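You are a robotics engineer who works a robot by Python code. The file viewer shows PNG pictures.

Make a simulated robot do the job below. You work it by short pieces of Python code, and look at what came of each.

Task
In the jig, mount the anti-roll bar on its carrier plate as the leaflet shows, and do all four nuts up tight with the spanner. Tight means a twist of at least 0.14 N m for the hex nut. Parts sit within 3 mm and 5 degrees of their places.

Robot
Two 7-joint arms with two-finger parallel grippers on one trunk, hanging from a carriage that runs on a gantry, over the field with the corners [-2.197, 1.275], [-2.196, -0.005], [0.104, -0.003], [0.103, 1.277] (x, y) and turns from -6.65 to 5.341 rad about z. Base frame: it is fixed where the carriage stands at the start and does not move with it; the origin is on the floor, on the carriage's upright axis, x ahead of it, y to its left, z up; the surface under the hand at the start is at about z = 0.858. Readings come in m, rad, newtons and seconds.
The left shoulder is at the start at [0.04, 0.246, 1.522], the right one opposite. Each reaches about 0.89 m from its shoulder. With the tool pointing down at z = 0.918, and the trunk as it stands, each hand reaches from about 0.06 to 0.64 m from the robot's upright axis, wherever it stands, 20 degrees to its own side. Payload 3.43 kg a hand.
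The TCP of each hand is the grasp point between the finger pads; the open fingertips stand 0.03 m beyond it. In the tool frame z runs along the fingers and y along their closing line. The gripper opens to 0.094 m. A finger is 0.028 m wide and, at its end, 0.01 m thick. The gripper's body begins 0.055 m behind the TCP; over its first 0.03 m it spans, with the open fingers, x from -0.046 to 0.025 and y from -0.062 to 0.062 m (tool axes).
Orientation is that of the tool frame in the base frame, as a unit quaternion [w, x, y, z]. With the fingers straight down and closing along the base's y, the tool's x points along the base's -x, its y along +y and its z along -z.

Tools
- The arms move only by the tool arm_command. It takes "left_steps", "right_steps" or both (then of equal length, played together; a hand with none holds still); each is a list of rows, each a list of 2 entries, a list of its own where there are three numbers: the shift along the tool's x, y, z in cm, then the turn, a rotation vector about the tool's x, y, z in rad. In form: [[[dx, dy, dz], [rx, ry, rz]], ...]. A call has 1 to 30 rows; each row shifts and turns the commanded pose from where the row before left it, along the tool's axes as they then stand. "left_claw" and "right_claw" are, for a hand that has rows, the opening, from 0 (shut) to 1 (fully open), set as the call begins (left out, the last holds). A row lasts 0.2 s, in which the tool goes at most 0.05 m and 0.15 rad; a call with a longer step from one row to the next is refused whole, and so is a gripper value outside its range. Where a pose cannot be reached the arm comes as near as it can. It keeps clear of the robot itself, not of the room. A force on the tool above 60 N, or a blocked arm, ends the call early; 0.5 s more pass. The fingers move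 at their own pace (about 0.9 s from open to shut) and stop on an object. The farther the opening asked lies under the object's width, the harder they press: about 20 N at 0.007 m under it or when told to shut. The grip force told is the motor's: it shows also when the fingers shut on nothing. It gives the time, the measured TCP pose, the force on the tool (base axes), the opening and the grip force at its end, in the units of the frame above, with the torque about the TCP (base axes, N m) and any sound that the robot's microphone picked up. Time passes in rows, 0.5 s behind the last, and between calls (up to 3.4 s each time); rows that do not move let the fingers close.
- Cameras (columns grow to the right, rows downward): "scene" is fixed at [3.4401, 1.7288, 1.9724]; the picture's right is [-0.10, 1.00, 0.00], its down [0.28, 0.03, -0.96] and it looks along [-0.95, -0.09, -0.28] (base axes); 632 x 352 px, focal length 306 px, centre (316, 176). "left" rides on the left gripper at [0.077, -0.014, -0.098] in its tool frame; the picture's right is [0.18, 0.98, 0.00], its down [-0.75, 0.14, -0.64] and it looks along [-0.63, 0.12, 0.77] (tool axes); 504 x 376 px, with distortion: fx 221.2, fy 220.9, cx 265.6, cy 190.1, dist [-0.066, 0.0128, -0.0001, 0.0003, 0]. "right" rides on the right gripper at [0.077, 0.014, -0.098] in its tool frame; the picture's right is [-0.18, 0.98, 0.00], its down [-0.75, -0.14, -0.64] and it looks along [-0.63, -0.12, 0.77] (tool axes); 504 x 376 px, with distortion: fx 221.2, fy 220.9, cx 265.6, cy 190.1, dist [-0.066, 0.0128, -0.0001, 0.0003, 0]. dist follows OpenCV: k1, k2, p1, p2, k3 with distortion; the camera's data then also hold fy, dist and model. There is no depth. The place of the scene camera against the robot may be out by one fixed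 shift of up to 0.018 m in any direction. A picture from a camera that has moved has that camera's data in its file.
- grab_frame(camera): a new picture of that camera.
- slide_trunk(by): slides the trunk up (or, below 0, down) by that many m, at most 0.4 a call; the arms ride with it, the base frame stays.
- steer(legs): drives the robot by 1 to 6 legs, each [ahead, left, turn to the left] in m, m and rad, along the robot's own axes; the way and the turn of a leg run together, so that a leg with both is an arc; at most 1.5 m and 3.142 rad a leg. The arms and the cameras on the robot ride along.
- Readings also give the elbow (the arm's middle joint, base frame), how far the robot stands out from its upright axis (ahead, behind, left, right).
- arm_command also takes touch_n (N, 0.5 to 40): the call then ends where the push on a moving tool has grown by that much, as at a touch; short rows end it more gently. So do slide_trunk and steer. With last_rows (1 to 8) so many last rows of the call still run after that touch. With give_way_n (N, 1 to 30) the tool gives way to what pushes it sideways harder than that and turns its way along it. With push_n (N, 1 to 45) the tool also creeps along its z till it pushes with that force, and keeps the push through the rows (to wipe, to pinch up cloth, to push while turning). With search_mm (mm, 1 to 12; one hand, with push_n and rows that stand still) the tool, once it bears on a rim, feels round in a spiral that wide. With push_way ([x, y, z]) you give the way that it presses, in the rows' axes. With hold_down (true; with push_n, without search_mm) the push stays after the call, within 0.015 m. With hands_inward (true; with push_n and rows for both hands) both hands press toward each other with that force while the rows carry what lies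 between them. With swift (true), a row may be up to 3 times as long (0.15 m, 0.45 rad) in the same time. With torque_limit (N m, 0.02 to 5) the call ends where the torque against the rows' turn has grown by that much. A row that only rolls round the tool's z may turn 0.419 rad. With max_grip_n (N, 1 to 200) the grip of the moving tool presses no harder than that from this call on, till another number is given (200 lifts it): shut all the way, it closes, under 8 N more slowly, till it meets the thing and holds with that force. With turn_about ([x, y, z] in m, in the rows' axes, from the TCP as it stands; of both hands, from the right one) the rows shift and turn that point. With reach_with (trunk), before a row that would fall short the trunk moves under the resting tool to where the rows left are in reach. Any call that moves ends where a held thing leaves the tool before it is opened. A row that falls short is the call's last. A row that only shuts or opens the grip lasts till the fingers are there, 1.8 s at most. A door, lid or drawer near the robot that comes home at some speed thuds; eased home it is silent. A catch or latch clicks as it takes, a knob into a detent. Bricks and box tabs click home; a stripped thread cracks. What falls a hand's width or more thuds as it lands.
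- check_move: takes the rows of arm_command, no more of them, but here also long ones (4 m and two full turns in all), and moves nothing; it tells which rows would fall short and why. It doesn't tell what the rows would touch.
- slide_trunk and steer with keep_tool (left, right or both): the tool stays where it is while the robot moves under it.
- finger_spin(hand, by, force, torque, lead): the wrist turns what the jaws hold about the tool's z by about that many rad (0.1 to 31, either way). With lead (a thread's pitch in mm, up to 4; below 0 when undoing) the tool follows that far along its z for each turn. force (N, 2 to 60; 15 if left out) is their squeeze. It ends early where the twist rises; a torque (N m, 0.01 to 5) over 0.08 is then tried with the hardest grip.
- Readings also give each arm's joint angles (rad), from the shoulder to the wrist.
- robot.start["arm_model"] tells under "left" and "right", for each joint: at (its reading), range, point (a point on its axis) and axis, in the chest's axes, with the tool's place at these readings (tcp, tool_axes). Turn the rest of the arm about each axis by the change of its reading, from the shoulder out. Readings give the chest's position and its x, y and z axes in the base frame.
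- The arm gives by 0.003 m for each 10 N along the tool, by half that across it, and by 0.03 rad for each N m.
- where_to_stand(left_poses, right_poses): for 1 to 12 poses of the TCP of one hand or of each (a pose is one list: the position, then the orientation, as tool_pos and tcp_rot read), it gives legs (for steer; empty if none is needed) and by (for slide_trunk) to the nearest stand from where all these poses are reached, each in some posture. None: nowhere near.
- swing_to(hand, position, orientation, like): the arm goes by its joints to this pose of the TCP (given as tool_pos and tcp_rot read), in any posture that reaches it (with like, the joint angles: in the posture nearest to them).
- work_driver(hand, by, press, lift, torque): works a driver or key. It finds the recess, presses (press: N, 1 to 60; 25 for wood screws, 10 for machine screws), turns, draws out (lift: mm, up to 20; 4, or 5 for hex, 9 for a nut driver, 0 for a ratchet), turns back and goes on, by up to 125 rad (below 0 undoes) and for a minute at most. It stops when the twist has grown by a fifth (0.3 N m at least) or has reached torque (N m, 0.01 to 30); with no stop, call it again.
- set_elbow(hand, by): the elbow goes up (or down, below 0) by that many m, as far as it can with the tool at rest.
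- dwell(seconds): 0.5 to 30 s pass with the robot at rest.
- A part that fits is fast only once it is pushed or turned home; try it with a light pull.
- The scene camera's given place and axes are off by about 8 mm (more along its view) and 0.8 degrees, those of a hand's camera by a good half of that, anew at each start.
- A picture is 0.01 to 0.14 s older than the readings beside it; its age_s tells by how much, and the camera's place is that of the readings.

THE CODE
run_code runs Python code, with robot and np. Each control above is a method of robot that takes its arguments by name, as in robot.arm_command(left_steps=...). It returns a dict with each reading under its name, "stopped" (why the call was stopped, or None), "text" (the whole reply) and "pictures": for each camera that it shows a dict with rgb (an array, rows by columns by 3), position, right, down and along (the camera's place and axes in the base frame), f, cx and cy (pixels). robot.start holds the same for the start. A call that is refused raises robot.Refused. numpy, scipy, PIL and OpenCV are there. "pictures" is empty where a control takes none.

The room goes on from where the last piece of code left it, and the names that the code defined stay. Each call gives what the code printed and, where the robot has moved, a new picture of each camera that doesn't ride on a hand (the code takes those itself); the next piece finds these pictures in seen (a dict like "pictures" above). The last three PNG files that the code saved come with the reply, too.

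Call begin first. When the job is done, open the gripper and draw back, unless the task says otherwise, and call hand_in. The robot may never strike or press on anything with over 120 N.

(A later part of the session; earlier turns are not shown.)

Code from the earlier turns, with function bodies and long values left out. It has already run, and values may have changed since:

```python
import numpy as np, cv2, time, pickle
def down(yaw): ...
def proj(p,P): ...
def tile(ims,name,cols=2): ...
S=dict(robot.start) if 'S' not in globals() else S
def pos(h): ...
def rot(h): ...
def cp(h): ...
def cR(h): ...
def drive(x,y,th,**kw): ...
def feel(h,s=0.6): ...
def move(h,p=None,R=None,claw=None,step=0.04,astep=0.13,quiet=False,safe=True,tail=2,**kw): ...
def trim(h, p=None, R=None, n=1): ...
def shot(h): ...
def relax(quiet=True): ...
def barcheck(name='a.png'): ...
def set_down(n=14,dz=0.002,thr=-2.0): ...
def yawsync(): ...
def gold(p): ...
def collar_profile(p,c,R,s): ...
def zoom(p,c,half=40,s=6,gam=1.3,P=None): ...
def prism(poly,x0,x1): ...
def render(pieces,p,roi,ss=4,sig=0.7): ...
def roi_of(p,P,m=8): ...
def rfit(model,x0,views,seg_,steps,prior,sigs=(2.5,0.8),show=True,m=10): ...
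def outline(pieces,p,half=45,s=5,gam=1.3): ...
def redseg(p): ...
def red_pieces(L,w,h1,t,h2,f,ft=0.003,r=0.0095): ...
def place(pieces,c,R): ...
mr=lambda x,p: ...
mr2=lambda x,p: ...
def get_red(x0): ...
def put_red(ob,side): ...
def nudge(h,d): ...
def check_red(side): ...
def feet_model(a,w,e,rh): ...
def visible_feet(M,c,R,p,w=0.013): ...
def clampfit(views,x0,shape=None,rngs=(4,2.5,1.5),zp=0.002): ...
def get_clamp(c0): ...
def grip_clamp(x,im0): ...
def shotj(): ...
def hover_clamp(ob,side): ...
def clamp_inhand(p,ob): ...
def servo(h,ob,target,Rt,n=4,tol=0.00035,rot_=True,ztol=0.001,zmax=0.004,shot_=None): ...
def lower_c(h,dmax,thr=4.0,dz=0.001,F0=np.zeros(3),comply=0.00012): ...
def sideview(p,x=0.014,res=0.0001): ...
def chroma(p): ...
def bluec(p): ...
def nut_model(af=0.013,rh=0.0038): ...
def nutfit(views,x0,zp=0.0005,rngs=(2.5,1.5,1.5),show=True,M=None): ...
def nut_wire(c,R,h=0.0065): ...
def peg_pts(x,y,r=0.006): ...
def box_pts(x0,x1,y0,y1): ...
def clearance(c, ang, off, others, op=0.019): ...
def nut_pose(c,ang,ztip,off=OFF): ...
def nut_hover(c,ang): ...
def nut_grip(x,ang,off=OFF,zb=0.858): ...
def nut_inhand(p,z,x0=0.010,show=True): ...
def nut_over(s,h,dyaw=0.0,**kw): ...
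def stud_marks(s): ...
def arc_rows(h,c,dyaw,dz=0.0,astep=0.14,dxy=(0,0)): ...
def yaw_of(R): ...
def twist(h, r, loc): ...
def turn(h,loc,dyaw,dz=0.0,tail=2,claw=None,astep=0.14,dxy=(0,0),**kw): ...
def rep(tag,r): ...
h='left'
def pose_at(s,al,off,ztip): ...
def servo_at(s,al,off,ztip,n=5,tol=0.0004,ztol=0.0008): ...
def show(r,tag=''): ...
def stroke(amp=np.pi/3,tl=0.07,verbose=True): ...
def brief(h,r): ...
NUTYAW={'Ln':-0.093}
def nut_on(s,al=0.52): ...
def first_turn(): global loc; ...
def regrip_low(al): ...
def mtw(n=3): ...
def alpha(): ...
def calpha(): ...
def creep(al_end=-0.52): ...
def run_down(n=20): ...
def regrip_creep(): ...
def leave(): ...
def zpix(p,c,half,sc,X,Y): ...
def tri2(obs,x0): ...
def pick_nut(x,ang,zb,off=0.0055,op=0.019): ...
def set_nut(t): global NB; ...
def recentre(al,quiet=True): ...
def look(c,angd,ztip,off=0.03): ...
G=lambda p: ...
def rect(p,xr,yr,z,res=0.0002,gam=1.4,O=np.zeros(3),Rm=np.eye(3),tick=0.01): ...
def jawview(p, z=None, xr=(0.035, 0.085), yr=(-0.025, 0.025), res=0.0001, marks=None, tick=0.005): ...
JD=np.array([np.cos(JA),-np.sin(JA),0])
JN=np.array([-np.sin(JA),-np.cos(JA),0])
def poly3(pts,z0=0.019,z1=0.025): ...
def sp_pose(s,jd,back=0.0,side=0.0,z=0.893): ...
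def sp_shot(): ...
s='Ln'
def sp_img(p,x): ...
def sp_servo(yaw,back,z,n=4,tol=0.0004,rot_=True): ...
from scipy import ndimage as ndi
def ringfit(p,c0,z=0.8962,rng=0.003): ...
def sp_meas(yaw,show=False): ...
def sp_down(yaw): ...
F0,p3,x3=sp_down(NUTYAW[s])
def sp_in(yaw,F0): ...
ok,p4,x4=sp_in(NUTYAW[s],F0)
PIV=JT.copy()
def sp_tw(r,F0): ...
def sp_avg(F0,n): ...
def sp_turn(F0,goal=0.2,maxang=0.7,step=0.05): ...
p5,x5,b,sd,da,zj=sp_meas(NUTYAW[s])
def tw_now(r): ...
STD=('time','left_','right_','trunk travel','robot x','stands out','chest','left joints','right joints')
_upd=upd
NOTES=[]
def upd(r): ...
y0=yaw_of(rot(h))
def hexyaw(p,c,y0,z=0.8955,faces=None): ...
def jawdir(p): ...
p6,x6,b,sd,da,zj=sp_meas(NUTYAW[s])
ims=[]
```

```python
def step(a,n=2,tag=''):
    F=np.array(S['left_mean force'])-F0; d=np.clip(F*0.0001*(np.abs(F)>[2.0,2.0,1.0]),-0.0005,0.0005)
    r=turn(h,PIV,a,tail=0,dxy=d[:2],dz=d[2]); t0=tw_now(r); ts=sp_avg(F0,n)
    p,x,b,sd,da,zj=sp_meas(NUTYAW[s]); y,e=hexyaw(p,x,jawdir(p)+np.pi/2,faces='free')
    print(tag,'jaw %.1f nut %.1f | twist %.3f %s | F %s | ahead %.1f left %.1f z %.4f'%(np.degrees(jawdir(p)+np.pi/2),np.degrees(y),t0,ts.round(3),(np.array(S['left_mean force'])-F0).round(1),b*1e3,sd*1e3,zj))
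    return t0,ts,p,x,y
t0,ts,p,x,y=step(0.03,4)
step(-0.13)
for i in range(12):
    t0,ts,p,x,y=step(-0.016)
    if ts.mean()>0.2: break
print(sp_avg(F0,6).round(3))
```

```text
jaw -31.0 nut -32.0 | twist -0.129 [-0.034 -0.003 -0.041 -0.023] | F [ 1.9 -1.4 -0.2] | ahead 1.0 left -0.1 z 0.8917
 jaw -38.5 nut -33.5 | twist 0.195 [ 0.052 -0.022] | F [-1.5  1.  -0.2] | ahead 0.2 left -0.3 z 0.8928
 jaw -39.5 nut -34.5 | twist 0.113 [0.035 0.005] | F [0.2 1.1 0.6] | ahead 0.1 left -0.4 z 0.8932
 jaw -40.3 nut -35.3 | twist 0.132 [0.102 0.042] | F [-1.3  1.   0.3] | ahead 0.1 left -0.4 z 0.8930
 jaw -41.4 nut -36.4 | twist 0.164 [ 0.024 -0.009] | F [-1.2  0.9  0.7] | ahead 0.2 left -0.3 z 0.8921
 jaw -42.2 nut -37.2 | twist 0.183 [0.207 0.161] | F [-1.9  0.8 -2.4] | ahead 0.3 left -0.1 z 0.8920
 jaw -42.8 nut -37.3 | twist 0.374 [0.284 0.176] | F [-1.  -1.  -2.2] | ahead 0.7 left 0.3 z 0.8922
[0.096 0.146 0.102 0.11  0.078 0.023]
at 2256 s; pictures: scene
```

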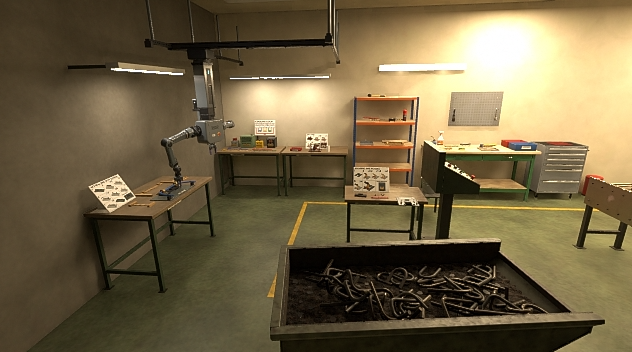

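```python
FINAL={}
def sp_off():
    r=turn(h,PIV,0.062,tail=2); print('eased',round(tw_now(r),3),r['left_mean force'])
    p,x,b,sd,da,zj=sp_meas(NUTYAW[s]); y,e=hexyaw(p,x,jawdir(p)+np.pi/2,faces='free'); print('jaw %.1f nut %.1f'%(np.degrees(jawdir(p)+np.pi/2),np.degrees(y)))
    F=np.array(r['left_mean force'])-F0
    for i in range(8):
        R=cR(h); fl=(R.T@F)@JN
        r=nudge(h,R@(-0.0024*JD+(0.00015*fl if abs(fl)>0.8 else 0)*JN)+[0,0,0.0004 if F[2]>0.8 else 0]); F=np.array(r['left_mean force'])-F0; print(F.round(1),end=' ')
        assert np.linalg.norm(F)<8
    move(h,cp(h)+[0,0,0.03],cR(h),quiet=True,step=0.008,safe=False)
    move(h,cp(h)+0.019*(cR(h)@JD)+0.003*(cR(h)@JN),cR(h),quiet=True,safe=False); feel(h)
    p,x,b,sd,da,zj=sp_meas(y); y2,e=hexyaw(p,x,y); print('\nnut yaw after %.1f'%np.degrees(y2),np.round(e,1)); NUTYAW[s]=y2; FINAL[s]=y2; x[3]=y2
    tile([sp_img(p,x),jawview(p,xr=(0.045,0.085),yr=(-0.02,0.02),res=0.00008,marks=[(0.0586,-0.0074),(0.0716,-0.0109),(0.062,0.005),(0.0753,0.0016)])],'a.png')
    move(h,np.r_[cp(h)[:2],1.0],cR(h),quiet=True)
sp_off()
```

```text
eased 0.007 [0.26, -0.15, -0.86]
jaw -39.5 nut -37.5
[ 0.1  0.1 -0.2] [ 0.1  0.3 -0.1] [-0.1 -0.   0.1] [-0.   0.1 -0. ] [-0.5  0.2 -0.2] [ 0.1 -0.2 -0.5] [-0.3 -0.1 -0.1] [ 0.3  0.  -0. ] 
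nut yaw after -38.0 [-39.  -38.  -44.5 -39.  -37.  -36.5]
at 2267 s; pictures: scene, a.png
```

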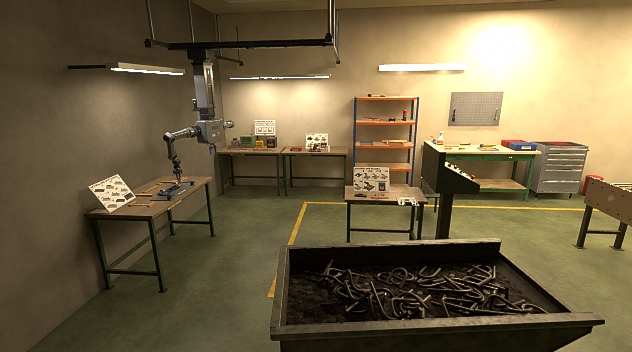

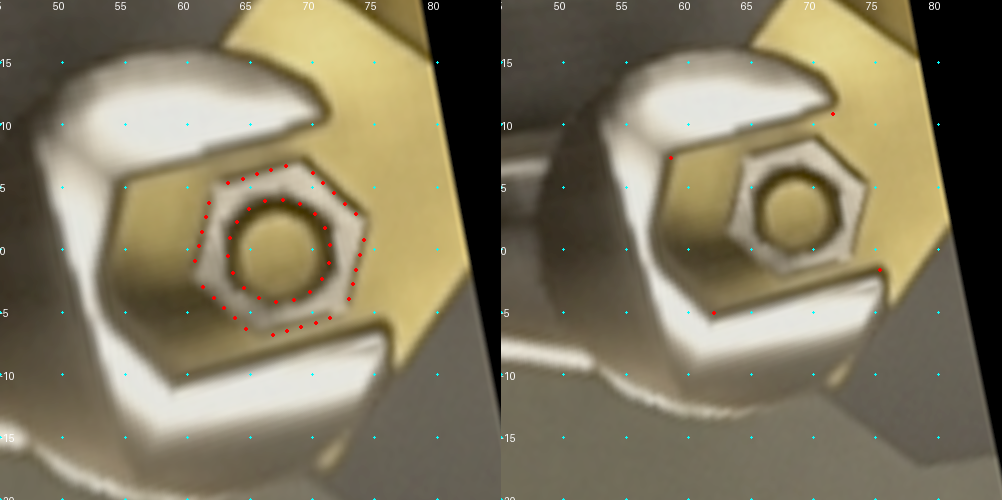

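```python
def sp_goto(jd0):
    global F0
    p_,R_=sp_pose(s,jd0,0,0,0.98); move(h,p_,R_,quiet=True)
    p_,R_=sp_pose(s,jd0,0.002,-0.002,0.925); move(h,p_,R_,quiet=True); trim(h); print(S['left_joint angles'])
    p1,x1,b,sd,da,zj=sp_meas(NUTYAW[s]); y,e=hexyaw(p1,x1,NUTYAW[s]); print('nut yaw %.1f (was %.1f)'%(np.degrees(y),np.degrees(NUTYAW[s])),np.round(e,1),'ahead %.1f left %.1f'%(b*1e3,sd*1e3))
    assert abs(y-NUTYAW[s])<0.08
    NUTYAW[s]=(y+NUTYAW[s])/2; x1[3]=NUTYAW[s]
    jd=jd0+(NUTYAW[s]+np.pi/2-jd0+np.pi/6)%(np.pi/3)-np.pi/6
    p_,R_=sp_pose(s,jd,0,0,0.910); move(h,p_,R_,quiet=True,step=0.008)
    p2,x2,da=sp_servo(NUTYAW[s],0,0.910,tol=0.0006)
    return [sp_img(p1,x1),sp_img(p2,x2)]
s='Rn'
move(h,[0.27,-0.165,1.0],down(np.radians(95)),quiet=True)
drive(0.095,0.06,-1.81); print(pos(h))
ims=sp_goto(np.radians(292.2)); tile(ims,'a.png'); G(shot('left')).resize((1008,752)).save('b.png')
```

```text
base [0.0941, 0.0598, -1.815]
[ 0.4722 -0.1658  1.0012]
trim (array([ 0.3, -0.8, -1.5]), array([-4.4,  1.8,  2.7]))
[0.71, 1.489, -2.019, 2.058, -0.302, -0.529, -1.0]
nut yaw 24.2 (was 22.2) [21.7 24.2 24.7 23.7 24.7 24.2] ahead 1.1 left -0.6
  nut ahead -0.23 left 1.12 mm, dyaw 0.2 deg, jaw z 0.9090 [-0.35, -0.08, -1.15]
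  nut ahead -0.62 left 0.25 mm, dyaw 0.3 deg, jaw z 0.9099 [-0.03, -0.34, -0.26]
at 2276 s; pictures: scene, a.png, b.png
```

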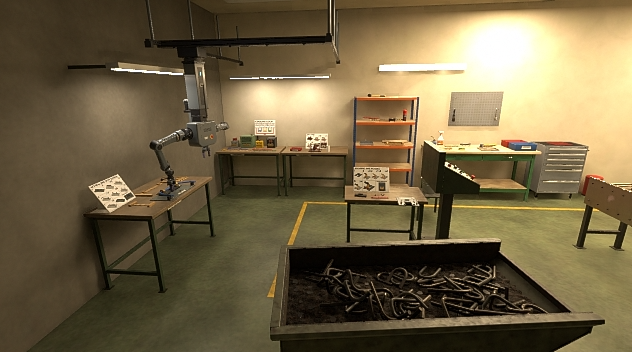

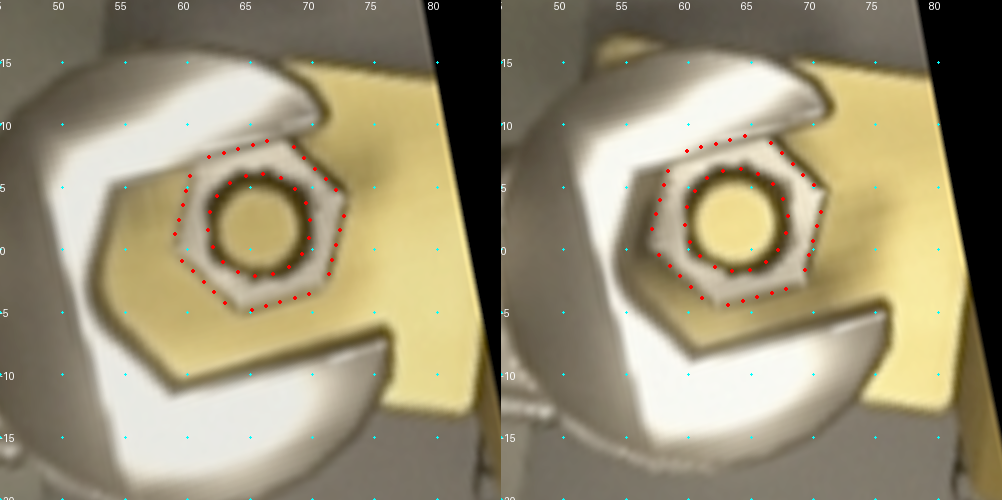

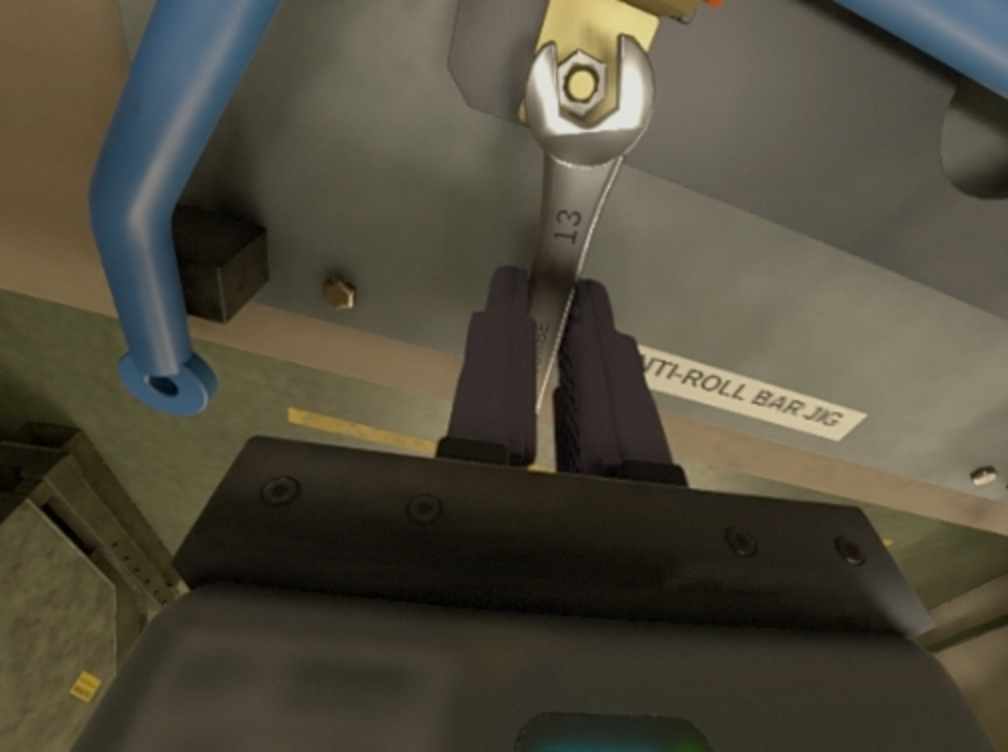

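```python
def sp_tighten(maxang=0.72,big=0.3):
    tot=0
    while tot<maxang:
        a=0.035 if tot<big else 0.016
        F=np.array(S['left_mean force'])-F0; d=np.clip(F*0.0001*(np.abs(F)>[2.0,2.0,1.0]),-0.0005,0.0005)
        r=turn(h,PIV,-a,tail=0,dxy=d[:2],dz=d[2]); tot+=a; t0=tw_now(r); ts=sp_avg(F0,2)
        p,x,b,sd,da,zj=sp_meas(NUTYAW[s]); y,e=hexyaw(p,x,jawdir(p)+np.pi/2,faces='free')
        print('%4.1f jaw %.1f nut %.1f | twist %.2f %s | F %s | ahead %.1f z %.4f'%(np.degrees(tot),np.degrees(jawdir(p)+np.pi/2),np.degrees(y),t0,ts.round(2),(np.array(S['left_mean force'])-F0).round(1),b*1e3,zj))
        if NOTES: return 'note'
        if np.linalg.norm(S['left_mean force'])>10: return 'force'
        if ts.mean()>0.2: return 'tight'
        if b>0.0012: nudge(h,0.0007*(cR(h)@JD))
    return 'angle'
F0,p3,x3=sp_down(NUTYAW[s])
ok,p4,x4=sp_in(NUTYAW[s],F0); print(ok)
res=sp_tighten(0.66,0.33) if ok else None; print(res)
if res=='tight': print(sp_avg(F0,4).round(2))
p=sp_shot(); tile([sp_img(p4,x4),jawview(p,xr=(0.045,0.085),yr=(-0.02,0.02),res=0.00008),G(p).resize((670,500))],'a.png',3)
```

```text
lowered 6 steps; z 0.9184 F [-0.55  0.11  0.6 ]
  nut ahead 16.49 left -1.49 mm, dyaw 0.3 deg, jaw z 0.8964 [-0.38, -0.01, -0.23]
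  nut ahead 15.57 left 0.37 mm, dyaw 0.3 deg, jaw z 0.8920 [0.26, -0.18, -0.53]
  nut ahead 15.48 left 0.39 mm, dyaw 0.2 deg, jaw z 0.8927 [-0.19, -0.27, -0.59]
  ahead 15.48 left 0.38 z 0.8927 | F fwd 0.0 left 0.0 up 0.0
  ahead 14.26 left -0.80 z 0.8946 | F fwd 0.1 left -0.5 up -0.3
  ahead 12.26 left -0.11 z 0.8934 | F fwd -0.6 left -0.2 up 0.1
  ahead 9.32 left 0.12 z 0.8932 | F fwd -0.2 left 1.3 up 0.1
  ahead 6.98 left 0.05 z 0.8930 | F fwd -0.0 left 0.2 up 0.1
  ahead 4.92 left -0.40 z 0.8933 | F fwd -1.4 left -0.3 up 0.6
  ahead 3.86 left -0.07 z 0.8935 | F fwd -0.1 left -0.5 up 0.2
  ahead 2.35 left -0.08 z 0.8926 | F fwd -0.2 left 0.3 up 0.3
  ahead 0.20 left -0.09 z 0.8931 | F fwd -0.2 left 0.7 up 0.2
True
 2.0 jaw 21.2 nut 25.7 | twist 0.02 [-0.01 -0.01] | F [0.5 0.4 0.1] | ahead 0.2 z 0.8939
 4.0 jaw 19.2 nut 24.7 | twist 0.01 [-0.01 -0.01] | F [ 0.   2.2 -0.4] | ahead 0.2 z 0.8933
 6.0 jaw 17.2 nut 22.7 | twist -0.00 [ 0.02 -0.03] | F [-0.1  0.6 -0.2] | ahead 0.4 z 0.8941
 8.0 jaw 15.1 nut 20.6 | twist 0.04 [0.05 0.05] | F [-1.2 -0.2  0.3] | ahead 0.4 z 0.8936
10.0 jaw 13.1 nut 18.6 | twist -0.01 [ 0.01 -0.02] | F [-1.9 -0.4  0.4] | ahead 0.5 z 0.8929
12.0 jaw 11.3 nut 16.3 | twist 0.04 [0.02 0.02] | F [-0.4  1.8  0.2] | ahead 0.1 z 0.8947
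14.0 jaw 9.2 nut 14.7 | twist -0.01 [-0.01  0.  ] | F [-0.3  0.4 -0.7] | ahead 0.5 z 0.8937
16.0 jaw 7.0 nut 12.0 | twist 0.04 [ 0.01 -0.04] | F [-2.   0.7  0.6] | ahead 0.4 z 0.8940
18.0 jaw 5.2 nut 10.7 | twist 0.03 [0.01 0.05] | F [ 0.  -0.   0.1] | ahead 0.4 z 0.8934
20.1 jaw 3.1 nut 8.6 | twist 0.08 [0.   0.02] | F [-1.2  0.9  0.9] | ahead 0.3 z 0.8936
21.0 jaw 2.0 nut 7.5 | twist 0.10 [0.03 0.01] | F [-1.6 -0.9 -1.4] | ahead 0.3 z 0.8942
21.9 jaw 1.3 nut 6.3 | twist 0.17 [ 0.06 -0.  ] | F [0.5 0.1 0.3] | ahead 0.6 z 0.8929
22.8 jaw 0.3 nut 5.3 | twist 0.07 [0.   0.02] | F [-0.3  1.2  0.5] | ahead 0.3 z 0.8936
23.7 jaw -0.7 nut 4.8 | twist 0.06 [0.01 0.04] | F [-0.1  0.1  0.2] | ahead 0.4 z 0.8939
24.6 jaw -1.6 nut 3.9 | twist 0.06 [0.05 0.06] | F [-0.2  1.6  0.6] | ahead 0.5 z 0.8924
25.6 jaw -2.3 nut 2.7 | twist 0.12 [0.04 0.01] | F [0.6 1.7 1.2] | ahead 0.3 z 0.8924
26.5 jaw -3.4 nut 1.6 | twist 0.15 [0.06 0.06] | F [-0.3  1.8  0.9] | ahead 0.3 z 0.8923
27.4 jaw -4.4 nut 0.6 | twist 0.18 [0.06 0.04] | F [-0.2  1.7  1.1] | ahead 0.3 z 0.8922
28.3 jaw -5.1 nut -0.1 | twist 0.07 [0.05 0.  ] | F [1.4 2.  1.2] | ahead 0.3 z 0.8917
29.2 jaw -5.9 nut -0.4 | twist 0.01 [0.02 0.04] | F [ 2.6  1.8 -1.4] | ahead 0.3 z 0.8921
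30.1 jaw -7.0 nut -1.5 | twist 0.03 [-0.02  0.03] | F [ 1.   2.  -0.8] | ahead 0.3 z 0.8922
31.1 jaw -7.9 nut -2.4 | twist 0.14 [0.08 0.08] | F [1.7 2.  0.5] | ahead 0.3 z 0.8925
32.0 jaw -8.9 nut -3.4 | twist 0.15 [0.04 0.01] | F [ 0.8  1.7 -0.4] | ahead 0.2 z 0.8931
32.9 jaw -9.8 nut -4.3 | twist 0.17 [0.14 0.06] | F [ 0.   1.2 -1.3] | ahead 0.4 z 0.8918
33.8 jaw -10.8 nut -5.3 | twist 0.16 [0.08 0.04] | F [-0.1  1.  -1.5] | ahead 0.3 z 0.8922
34.7 jaw -11.5 nut -6.0 | twist 0.10 [0.06 0.01] | F [0.8 2.1 1.1] | ahead 0.1 z 0.8937
35.6 jaw -12.5 nut -6.5 | twist 0.12 [-0. -0.] | F [ 0.9 -0.3 -1.1] | ahead 0.4 z 0.8934
36.6 jaw -13.4 nut -7.9 | twist 0.17 [0.11 0.02] | F [ 0.9 -0.6  0.8] | ahead 0.4 z 0.8936
37.5 jaw -14.3 nut -8.8 | twist 0.14 [0.06 0.02] | F [ 0.6 -0.2  0.5] | ahead 0.6 z 0.8927
38.4 jaw -15.3 nut -9.8 | twist 0.18 [0.12 0.07] | F [ 1.2  0.2 -0.2] | ahead 0.5 z 0.8936
angle
at 2339 s; pictures: scene
```

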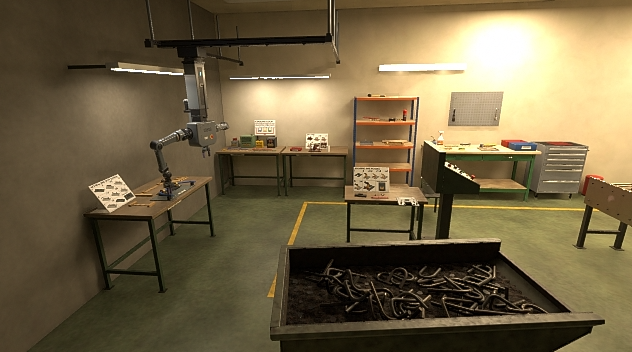

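```python
res=sp_tighten(0.079,0); print(res)
if res=='tight': print(sp_avg(F0,4).round(2))
p=sp_shot(); tile([jawview(p,xr=(0.045,0.085),yr=(-0.02,0.02),res=0.00008),G(p).resize((670,500))],'a.png',2)
```

```text
0.9 jaw -16.2 nut -10.7 | twist 0.16 [0.1  0.03] | F [1.3 1.  0.8] | ahead 0.4 z 0.8923
 1.8 jaw -17.1 nut -11.1 | twist 0.20 [0.03 0.08] | F [ 0.8 -0.5  0.1] | ahead 0.4 z 0.8930
 2.8 jaw -17.8 nut -11.8 | twist 0.10 [ 0.08 -0.02] | F [ 1.2 -1.1 -0.1] | ahead 0.3 z 0.8930
 3.7 jaw -18.9 nut -12.9 | twist 0.14 [0.16 0.04] | F [ 2.4 -0.2  2.4] | ahead 0.4 z 0.8922
 4.6 jaw -20.0 nut -14.0 | twist 0.14 [0.13 0.12] | F [ 0.6 -0.8  0.2] | ahead 0.3 z 0.8931
angle
at 2347 s; pictures: scene, a.png
```

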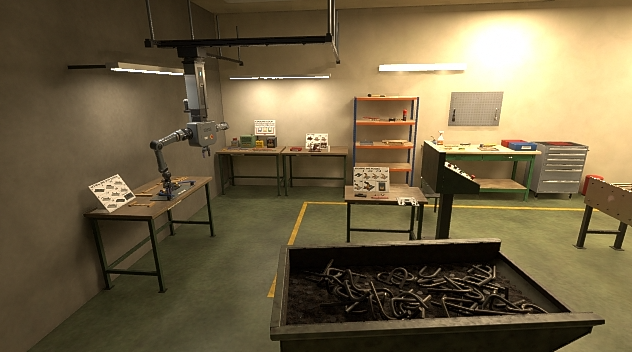

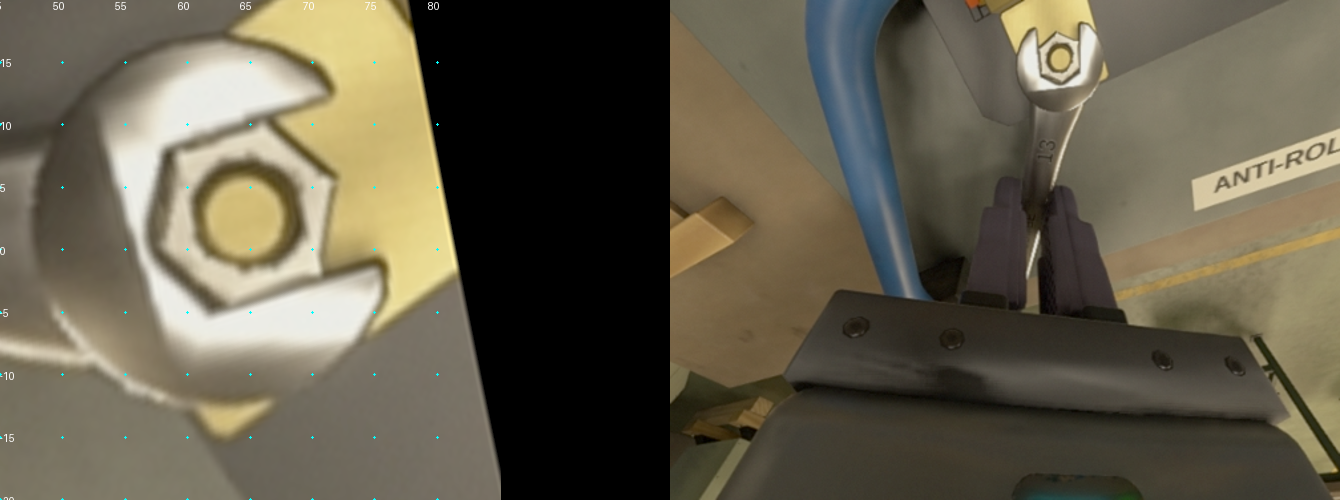

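```python
sp_off()
jd=NUTYAW[s]+np.radians(330); print(np.degrees(jd))
ims=sp_goto(jd); tile(ims,'a.png')
F0,p3,x3=sp_down(NUTYAW[s])
ok,p4,x4=sp_in(NUTYAW[s],F0); print(ok)
tile([sp_img(p4,x4),G(p4).resize((670,500))],'b.png',2)
```

```text
eased -0.055 [1.7, -0.62, -1.23]
jaw -16.5 nut -14.0
[ 0.6 -0.1  0.1] [ 0.2 -0.   0. ] [0.3 0.  0.2] [ 0.8 -0.2 -0.1] [-0.2  0.1  0.1] [-0.1  0.3  0.1] [-0.2  0.5 -0.3] [-0.1 -0.1  0.1] 
nut yaw after -14.0 [-15.5 -14.5 -13.  -14.  -13.5 -14.5]
315.9944846551065
trim (array([-1.4,  0.8,  0.9]), array([-1.2, -1.1,  0.5]))
[0.698, 1.452, -1.946, 2.094, -0.391, -0.585, -0.513]
nut yaw -14.0 (was -14.0) [-15.  -15.  -13.5 -15.  -12.  -14.5] ahead 1.8 left -1.6
  nut ahead -1.53 left -2.31 mm, dyaw -0.1 deg, jaw z 0.9094 [-0.28, 0.17, -1.01]
  nut ahead 0.29 left -0.36 mm, dyaw -0.1 deg, jaw z 0.9105 [0.11, -0.32, -0.64]
lowered 6 steps; z 0.916 F [-0.29 -0.02 -0.01]
  nut ahead 16.67 left 0.15 mm, dyaw -0.2 deg, jaw z 0.8943 [-0.39, 0.08, -0.7]
  nut ahead 15.48 left 0.40 mm, dyaw -0.1 deg, jaw z 0.8928 [-0.02, 0.04, -0.95]
  ahead 15.48 left 0.41 z 0.8928 | F fwd 0.0 left 0.0 up 0.0
  ahead 13.33 left -0.28 z 0.8927 | F fwd -0.1 left -0.1 up 0.3
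  ahead 11.96 left -0.31 z 0.8932 | F fwd 0.4 left -0.2 up 0.1
  ahead 10.04 left -0.22 z 0.8931 | F fwd -0.0 left -0.4 up 0.1
  ahead 7.52 left -0.04 z 0.8939 | F fwd 0.2 left 0.0 up 0.1
  ahead 5.97 left -0.21 z 0.8928 | F fwd -0.2 left -0.4 up 0.0
  ahead 4.52 left -0.28 z 0.8928 | F fwd 0.2 left 0.0 up -0.2
  ahead 2.45 left -0.36 z 0.8926 | F fwd 0.2 left -0.4 up 0.5
  ahead 0.35 left -0.06 z 0.8915 | F fwd 0.0 left 0.2 up 0.1
True
at 2380 s; pictures: scene, a.png, b.png
```

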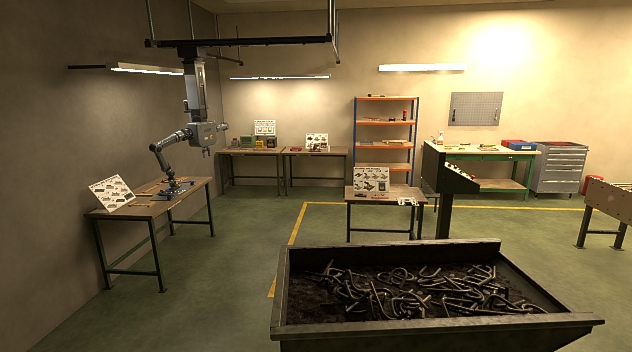

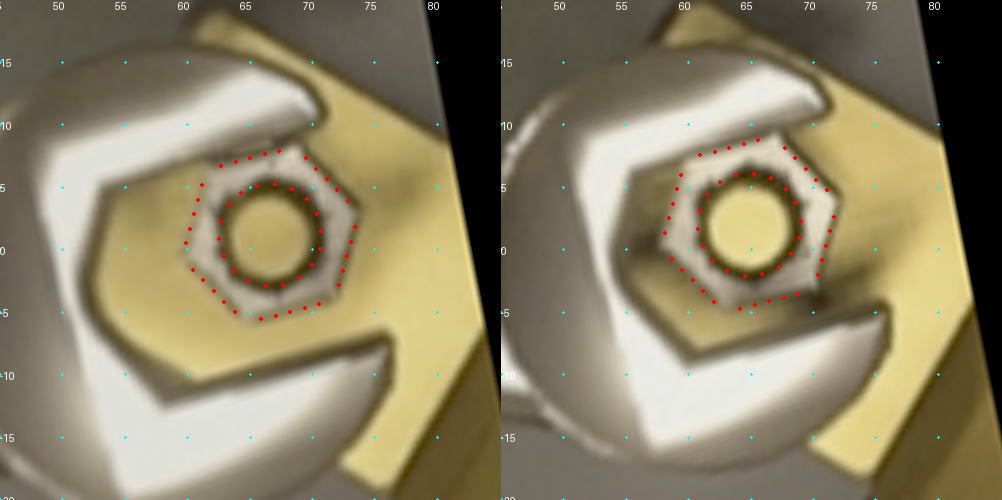

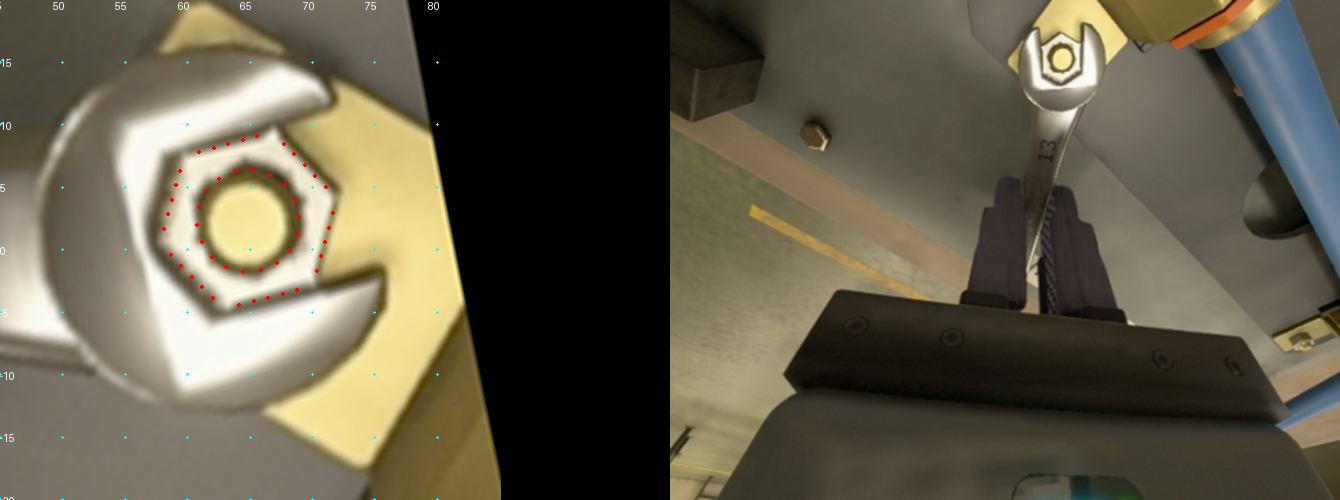

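```python
def sp_slow(goal=0.2,maxang=0.3,a=0.012,n=6):
    T=[]; tot=0; Fs=np.zeros(3); res='angle'; rows=[]
    while tot<maxang:
        d=np.clip(Fs*0.00006*(np.abs(Fs)>[2.5,2.5,1.2]),-0.0003,0.0003)
        r=turn(h,PIV,-a,tail=0,dxy=d[:2],dz=d[2]); tot+=a; T.append(tw_now(r)); F=np.array(r['left_ft_force'])-F0; Fs=0.5*Fs+0.5*F
        rows.append('%.1f:%.2f'%(np.degrees(tot),T[-1]))
        if NOTES: res='note'; break
        if np.linalg.norm(F)>10: res='force'; break
        if len(T)>=2 and min(T[-2:])>0.3: res='high'; break
        if len(T)>=n and np.mean(T[-n:])>=goal: res='goal'; break
    print(' '.join(rows)); ts=sp_avg(F0,5)
    p,x,b,sd,da,zj=sp_meas(NUTYAW[s]); y,e=hexyaw(p,x,jawdir(p)+np.pi/2,faces='free')
    print(res,'mean of last %d: %.3f | at rest'%(n,np.mean(T[-n:])),ts.round(2),'F',F.round(1),'| jaw %.1f nut %.1f ahead %.1f z %.4f'%(np.degrees(jawdir(p)+np.pi/2),np.degrees(y),b*1e3,zj))
    return res,np.array(T)
print(np.degrees(jawdir(p4)+np.pi/2))
res,T=sp_slow(0.2,0.25)
```

```text
46.13604429420874
0.7:-0.03 1.4:-0.06 2.1:-0.05 2.8:0.06 3.4:-0.02 4.1:0.04 4.8:0.10 5.5:0.20 6.2:0.16 6.9:0.23 7.6:0.15 8.3:0.23 8.9:0.15 9.6:0.25 10.3:0.11 11.0:0.23 11.7:0.10 12.4:0.32 13.1:0.22
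goal mean of last 6: 0.204 | at rest [0.14 0.12 0.   0.02 0.11] F [-2.4  1.   0.6] | jaw 32.8 nut 37.8 ahead 0.2 z 0.8923
at 2391 s; pictures: scene
```

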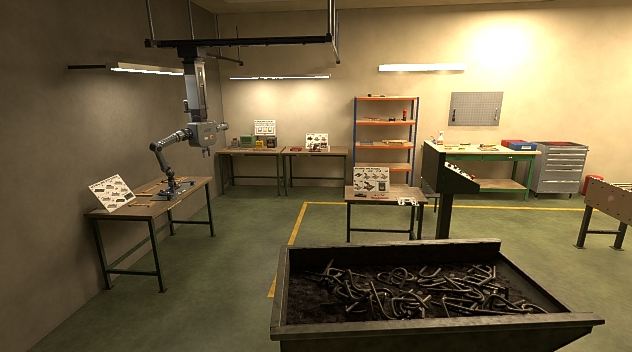

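```python
sp_off(); TW={'Rn':0.204}
s='Rf'; jd=NUTYAW[s]+np.radians(90); print(np.degrees(jd))
move(h,[0.44,-0.24,1.02],down(np.radians(190)),quiet=True)
drive(0.095,0.005,-1.81)
p_,R_=sp_pose(s,jd,0,0,1.0); move(h,p_,R_,quiet=True); print(S['left_joint angles']); feel(h)
pa=shot('left')
G(pa).resize((1008,752)).save('a.png'); rect(pa,(0.36,0.64),(-0.53,-0.29),0.865,res=0.0003,tick=0.02).save('b.png')
```

```text
eased -0.025 [-0.43, 1.99, 0.24]
jaw 36.3 nut 38.3
[-0.1 -0.4 -0.1] [ 0.1 -0.3 -0.3] [ 0.2 -0.2  0. ] [0.4 0.2 0. ] [ 1.   0.2 -0.1] [ 0.2 -0.2 -0.2] [-0.2 -0.5  0.1] [ 0.5 -0.2  0.2] 
nut yaw after 38.3 [37.8 39.8 36.8 39.3 38.3 37.3]
112.90749471406274
base [0.0939, 0.0061, -1.809]
[0.852, 1.525, -1.578, 1.923, -0.885, -0.258, 2.258]
at 2411 s; pictures: scene, a.png, b.png
```

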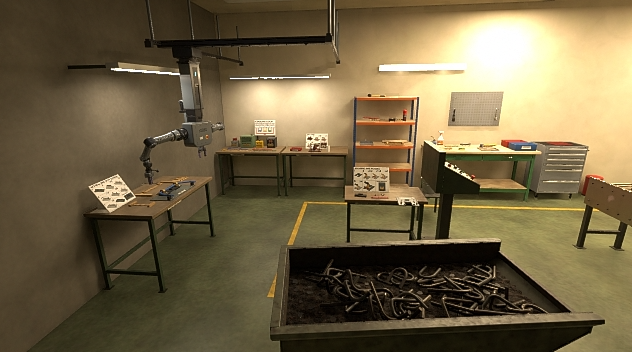

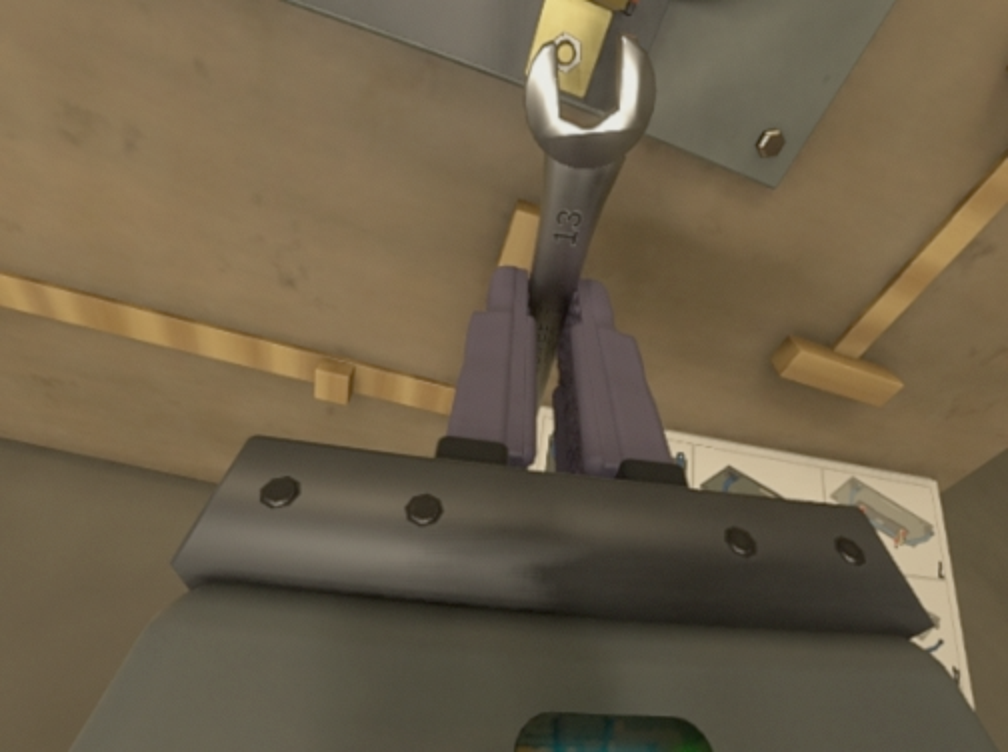

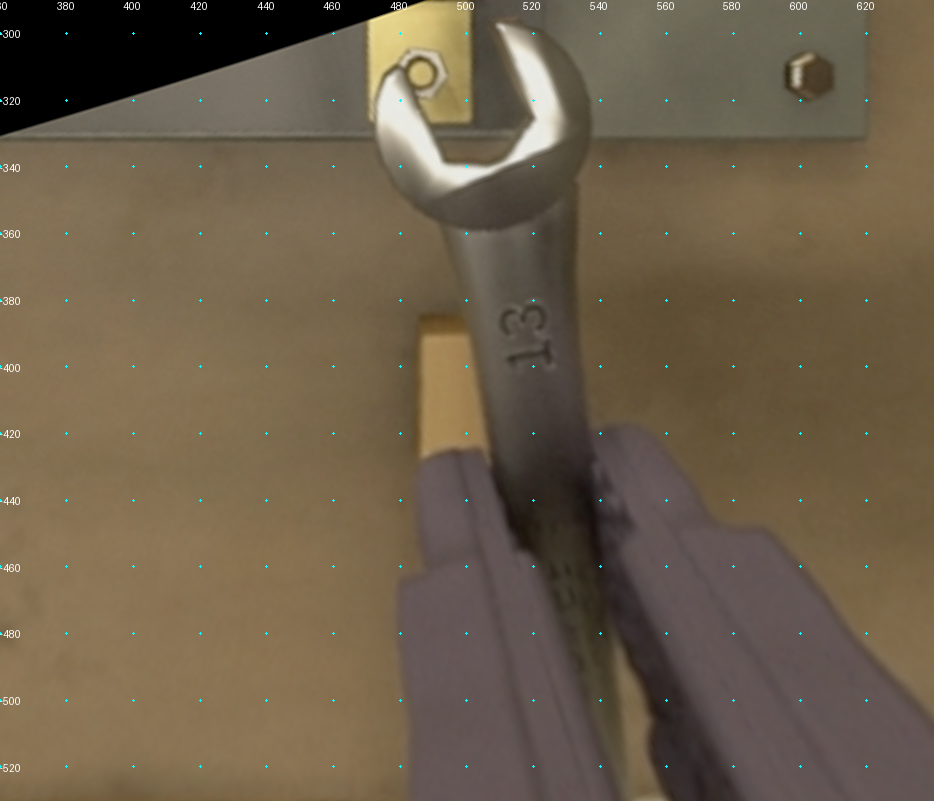

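```python
p0=cp(h).copy(); R0=cR(h).copy()
move(h,p0+[-0.09,0,-0.02],R0,quiet=True); feel(h); pb=shot('left')
move(h,p0+[-0.16,-0.02,-0.02],R0,quiet=True); feel(h); pc=shot('left')
tile([rect(p,(0.40,0.56),(-0.53,-0.36),0.865,res=0.00025,tick=0.01) for p in (pa,pb,pc)],'a.png',3)
print(pa['position'],pb['position'],pc['position']); G(pc).resize((1008,752)).save('b.png')
```

```text
[ 0.4694 -0.3066  1.1194] [ 0.379  -0.3046  1.0989] [ 0.3114 -0.3243  1.0995]
at 2415 s; pictures: scene, a.png, b.png
```

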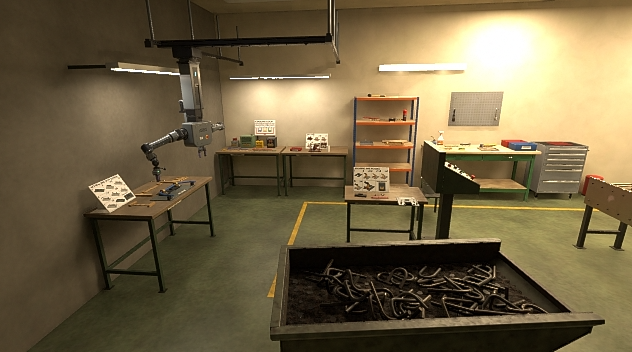

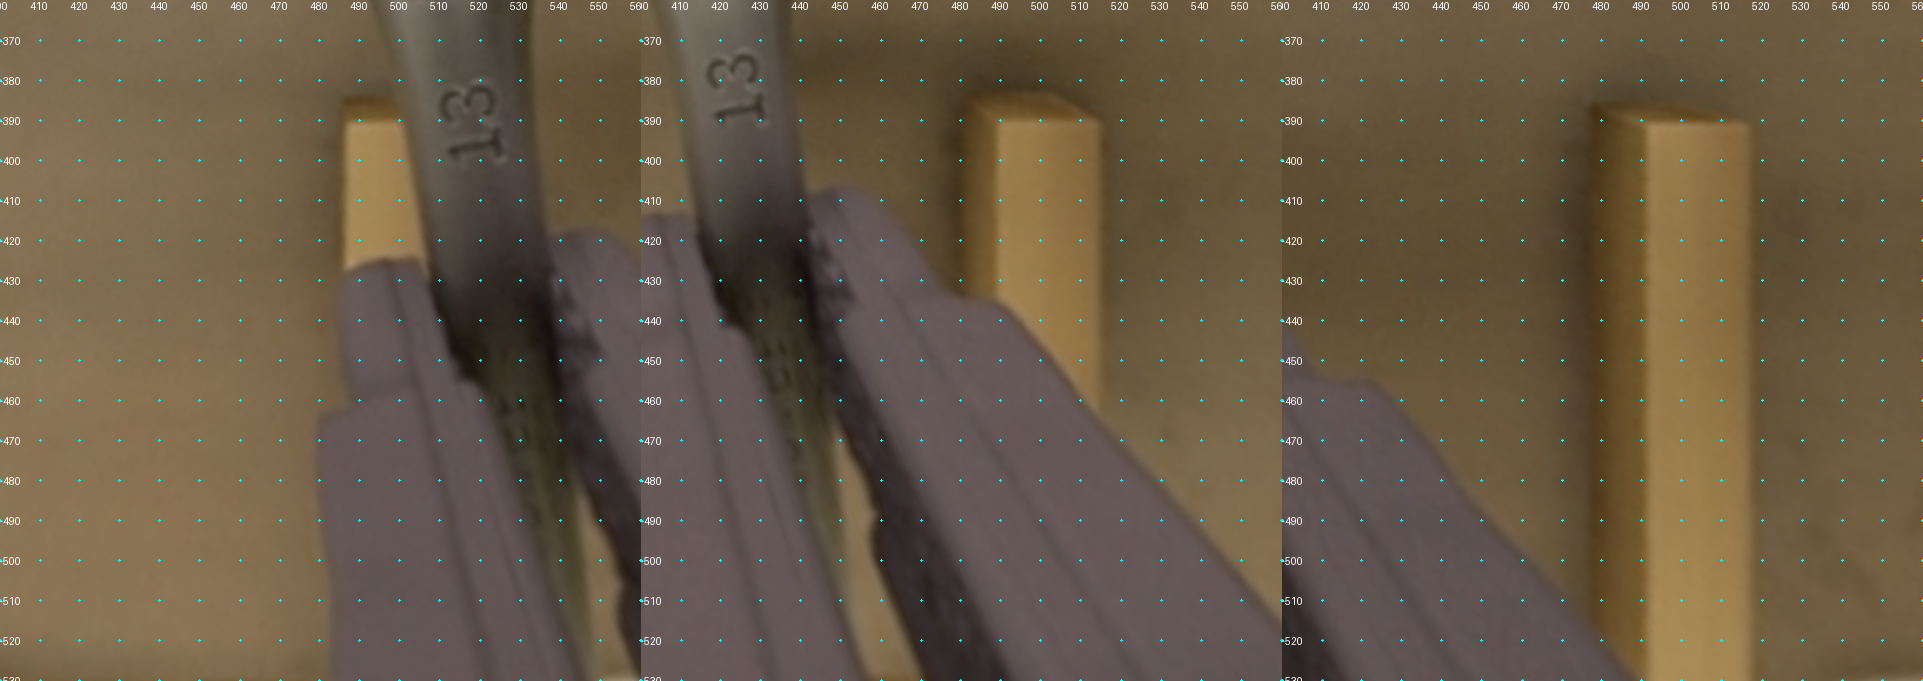

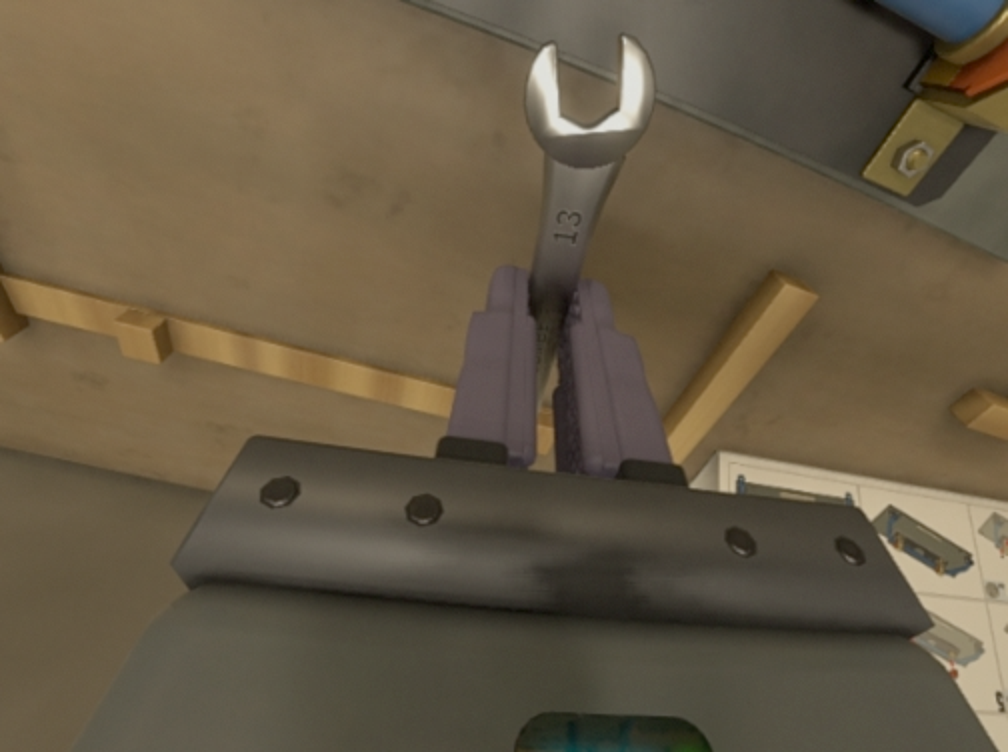

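```python
ims=sp_goto(jd)
F0,p3,x3=sp_down(NUTYAW[s])
ok,p4,x4=sp_in(NUTYAW[s],F0); print(ok); ims.append(sp_img(p4,x4)); tile(ims,'a.png',3)
if ok:
    print(np.degrees(jawdir(p4)+np.pi/2)); res,T=sp_slow(0.2,0.88,n=8)
    p=sp_shot(); tile([jawview(p,xr=(0.045,0.085),yr=(-0.02,0.02),res=0.00008),G(p).resize((670,500))],'b.png',2)
```

```text
trim (array([-1.5,  1.4, -0.6]), array([-3.1, -1.3, -2.4]))
[0.813, 1.37, -1.714, 1.74, -0.7, -0.271, 2.21]
nut yaw 22.4 (was 22.9) [24.4 20.9 22.9 21.9 21.9 21.9] ahead 2.0 left -3.7
  nut ahead -1.09 left -0.39 mm, dyaw -0.1 deg, jaw z 0.9115 [0.58, 0.01, -0.88]
  nut ahead -0.03 left 0.16 mm, dyaw -0.2 deg, jaw z 0.9096 [-0.38, 0.15, -1.14]
lowered 6 steps; z 0.9149 F [ 0.26  0.16 -0.14]
  nut ahead 16.86 left 0.87 mm, dyaw -0.2 deg, jaw z 0.8942 [0.24, 0.01, -0.72]
  nut ahead 15.47 left 0.00 mm, dyaw -0.1 deg, jaw z 0.8934 [-0.19, 0.33, -1.03]
  ahead 15.47 left 0.00 z 0.8934 | F fwd 0.0 left 0.0 up 0.0
  ahead 15.00 left 0.27 z 0.8930 | F fwd 0.1 left -0.1 up -0.2
  ahead 13.04 left -0.09 z 0.8928 | F fwd 0.3 left 0.3 up -0.5
  ahead 11.26 left 0.04 z 0.8929 | F fwd 0.1 left 0.7 up -0.1
  ahead 9.34 left -0.03 z 0.8937 | F fwd -0.1 left 1.4 up -0.2
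  ahead 7.35 left 0.08 z 0.8940 | F fwd -0.0 left 0.9 up -0.2
  ahead 3.81 left -0.12 z 0.8931 | F fwd -0.0 left 1.1 up -0.7
  ahead 2.12 left -0.36 z 0.8932 | F fwd 0.4 left -0.0 up -0.1
  ahead 0.67 left -0.22 z 0.8931 | F fwd -0.3 left -0.5 up -0.2
True
202.78207369215988
0.7:-0.01 1.4:-0.00 2.1:0.01 2.8:-0.07 3.4:0.02 4.1:0.02 4.8:-0.01 5.5:0.06 6.2:-0.01 6.9:0.06 7.6:-0.01 8.3:0.06 8.9:0.03 9.6:0.03 10.3:0.01 11.0:0.10 11.7:0.04 12.4:0.17 13.1:0.16 13.8:0.10 14.4:0.03 15.1:0.03 15.8:0.05 16.5:0.01 17.2:0.06 17.9:0.09 18.6:0.02 19.3:-0.01 19.9:0.03 20.6:0.11 21.3:0.01 22.0:0.07 22.7:0.05 23.4:0.12 24.1:0.10 24.8:0.15 25.4:0.13 26.1:0.08 26.8:0.13 27.5:0.07 28.2:0.15 28.9:0.11 29.6:0.11 30.3:0.17 30.9:0.10 31.6:0.15 32.3:0.09 33.0:0.15 33.7:0.21 34.4:0.13 35.1:0.11 35.8:0.13 36.4:0.20 37.1:0.17 37.8:0.11 38.5:0.16 39.2:0.17 39.9:0.19 40.6:0.19 41.3:0.15 41.9:0.22 42.6:0.15 43.3:0.27 44.0:0.22 44.7:0.15 45.4:0.23 46.1:0.16 46.8:0.23
goal mean of last 8: 0.203 | at rest [0.21 0.05 0.04 0.07 0.02] F [ 2.3 -2.6 -0.2] | jaw 155.8 nut 159.8 ahead 0.2 z 0.8941
at 2471 s; pictures: scene, a.png, b.png
```

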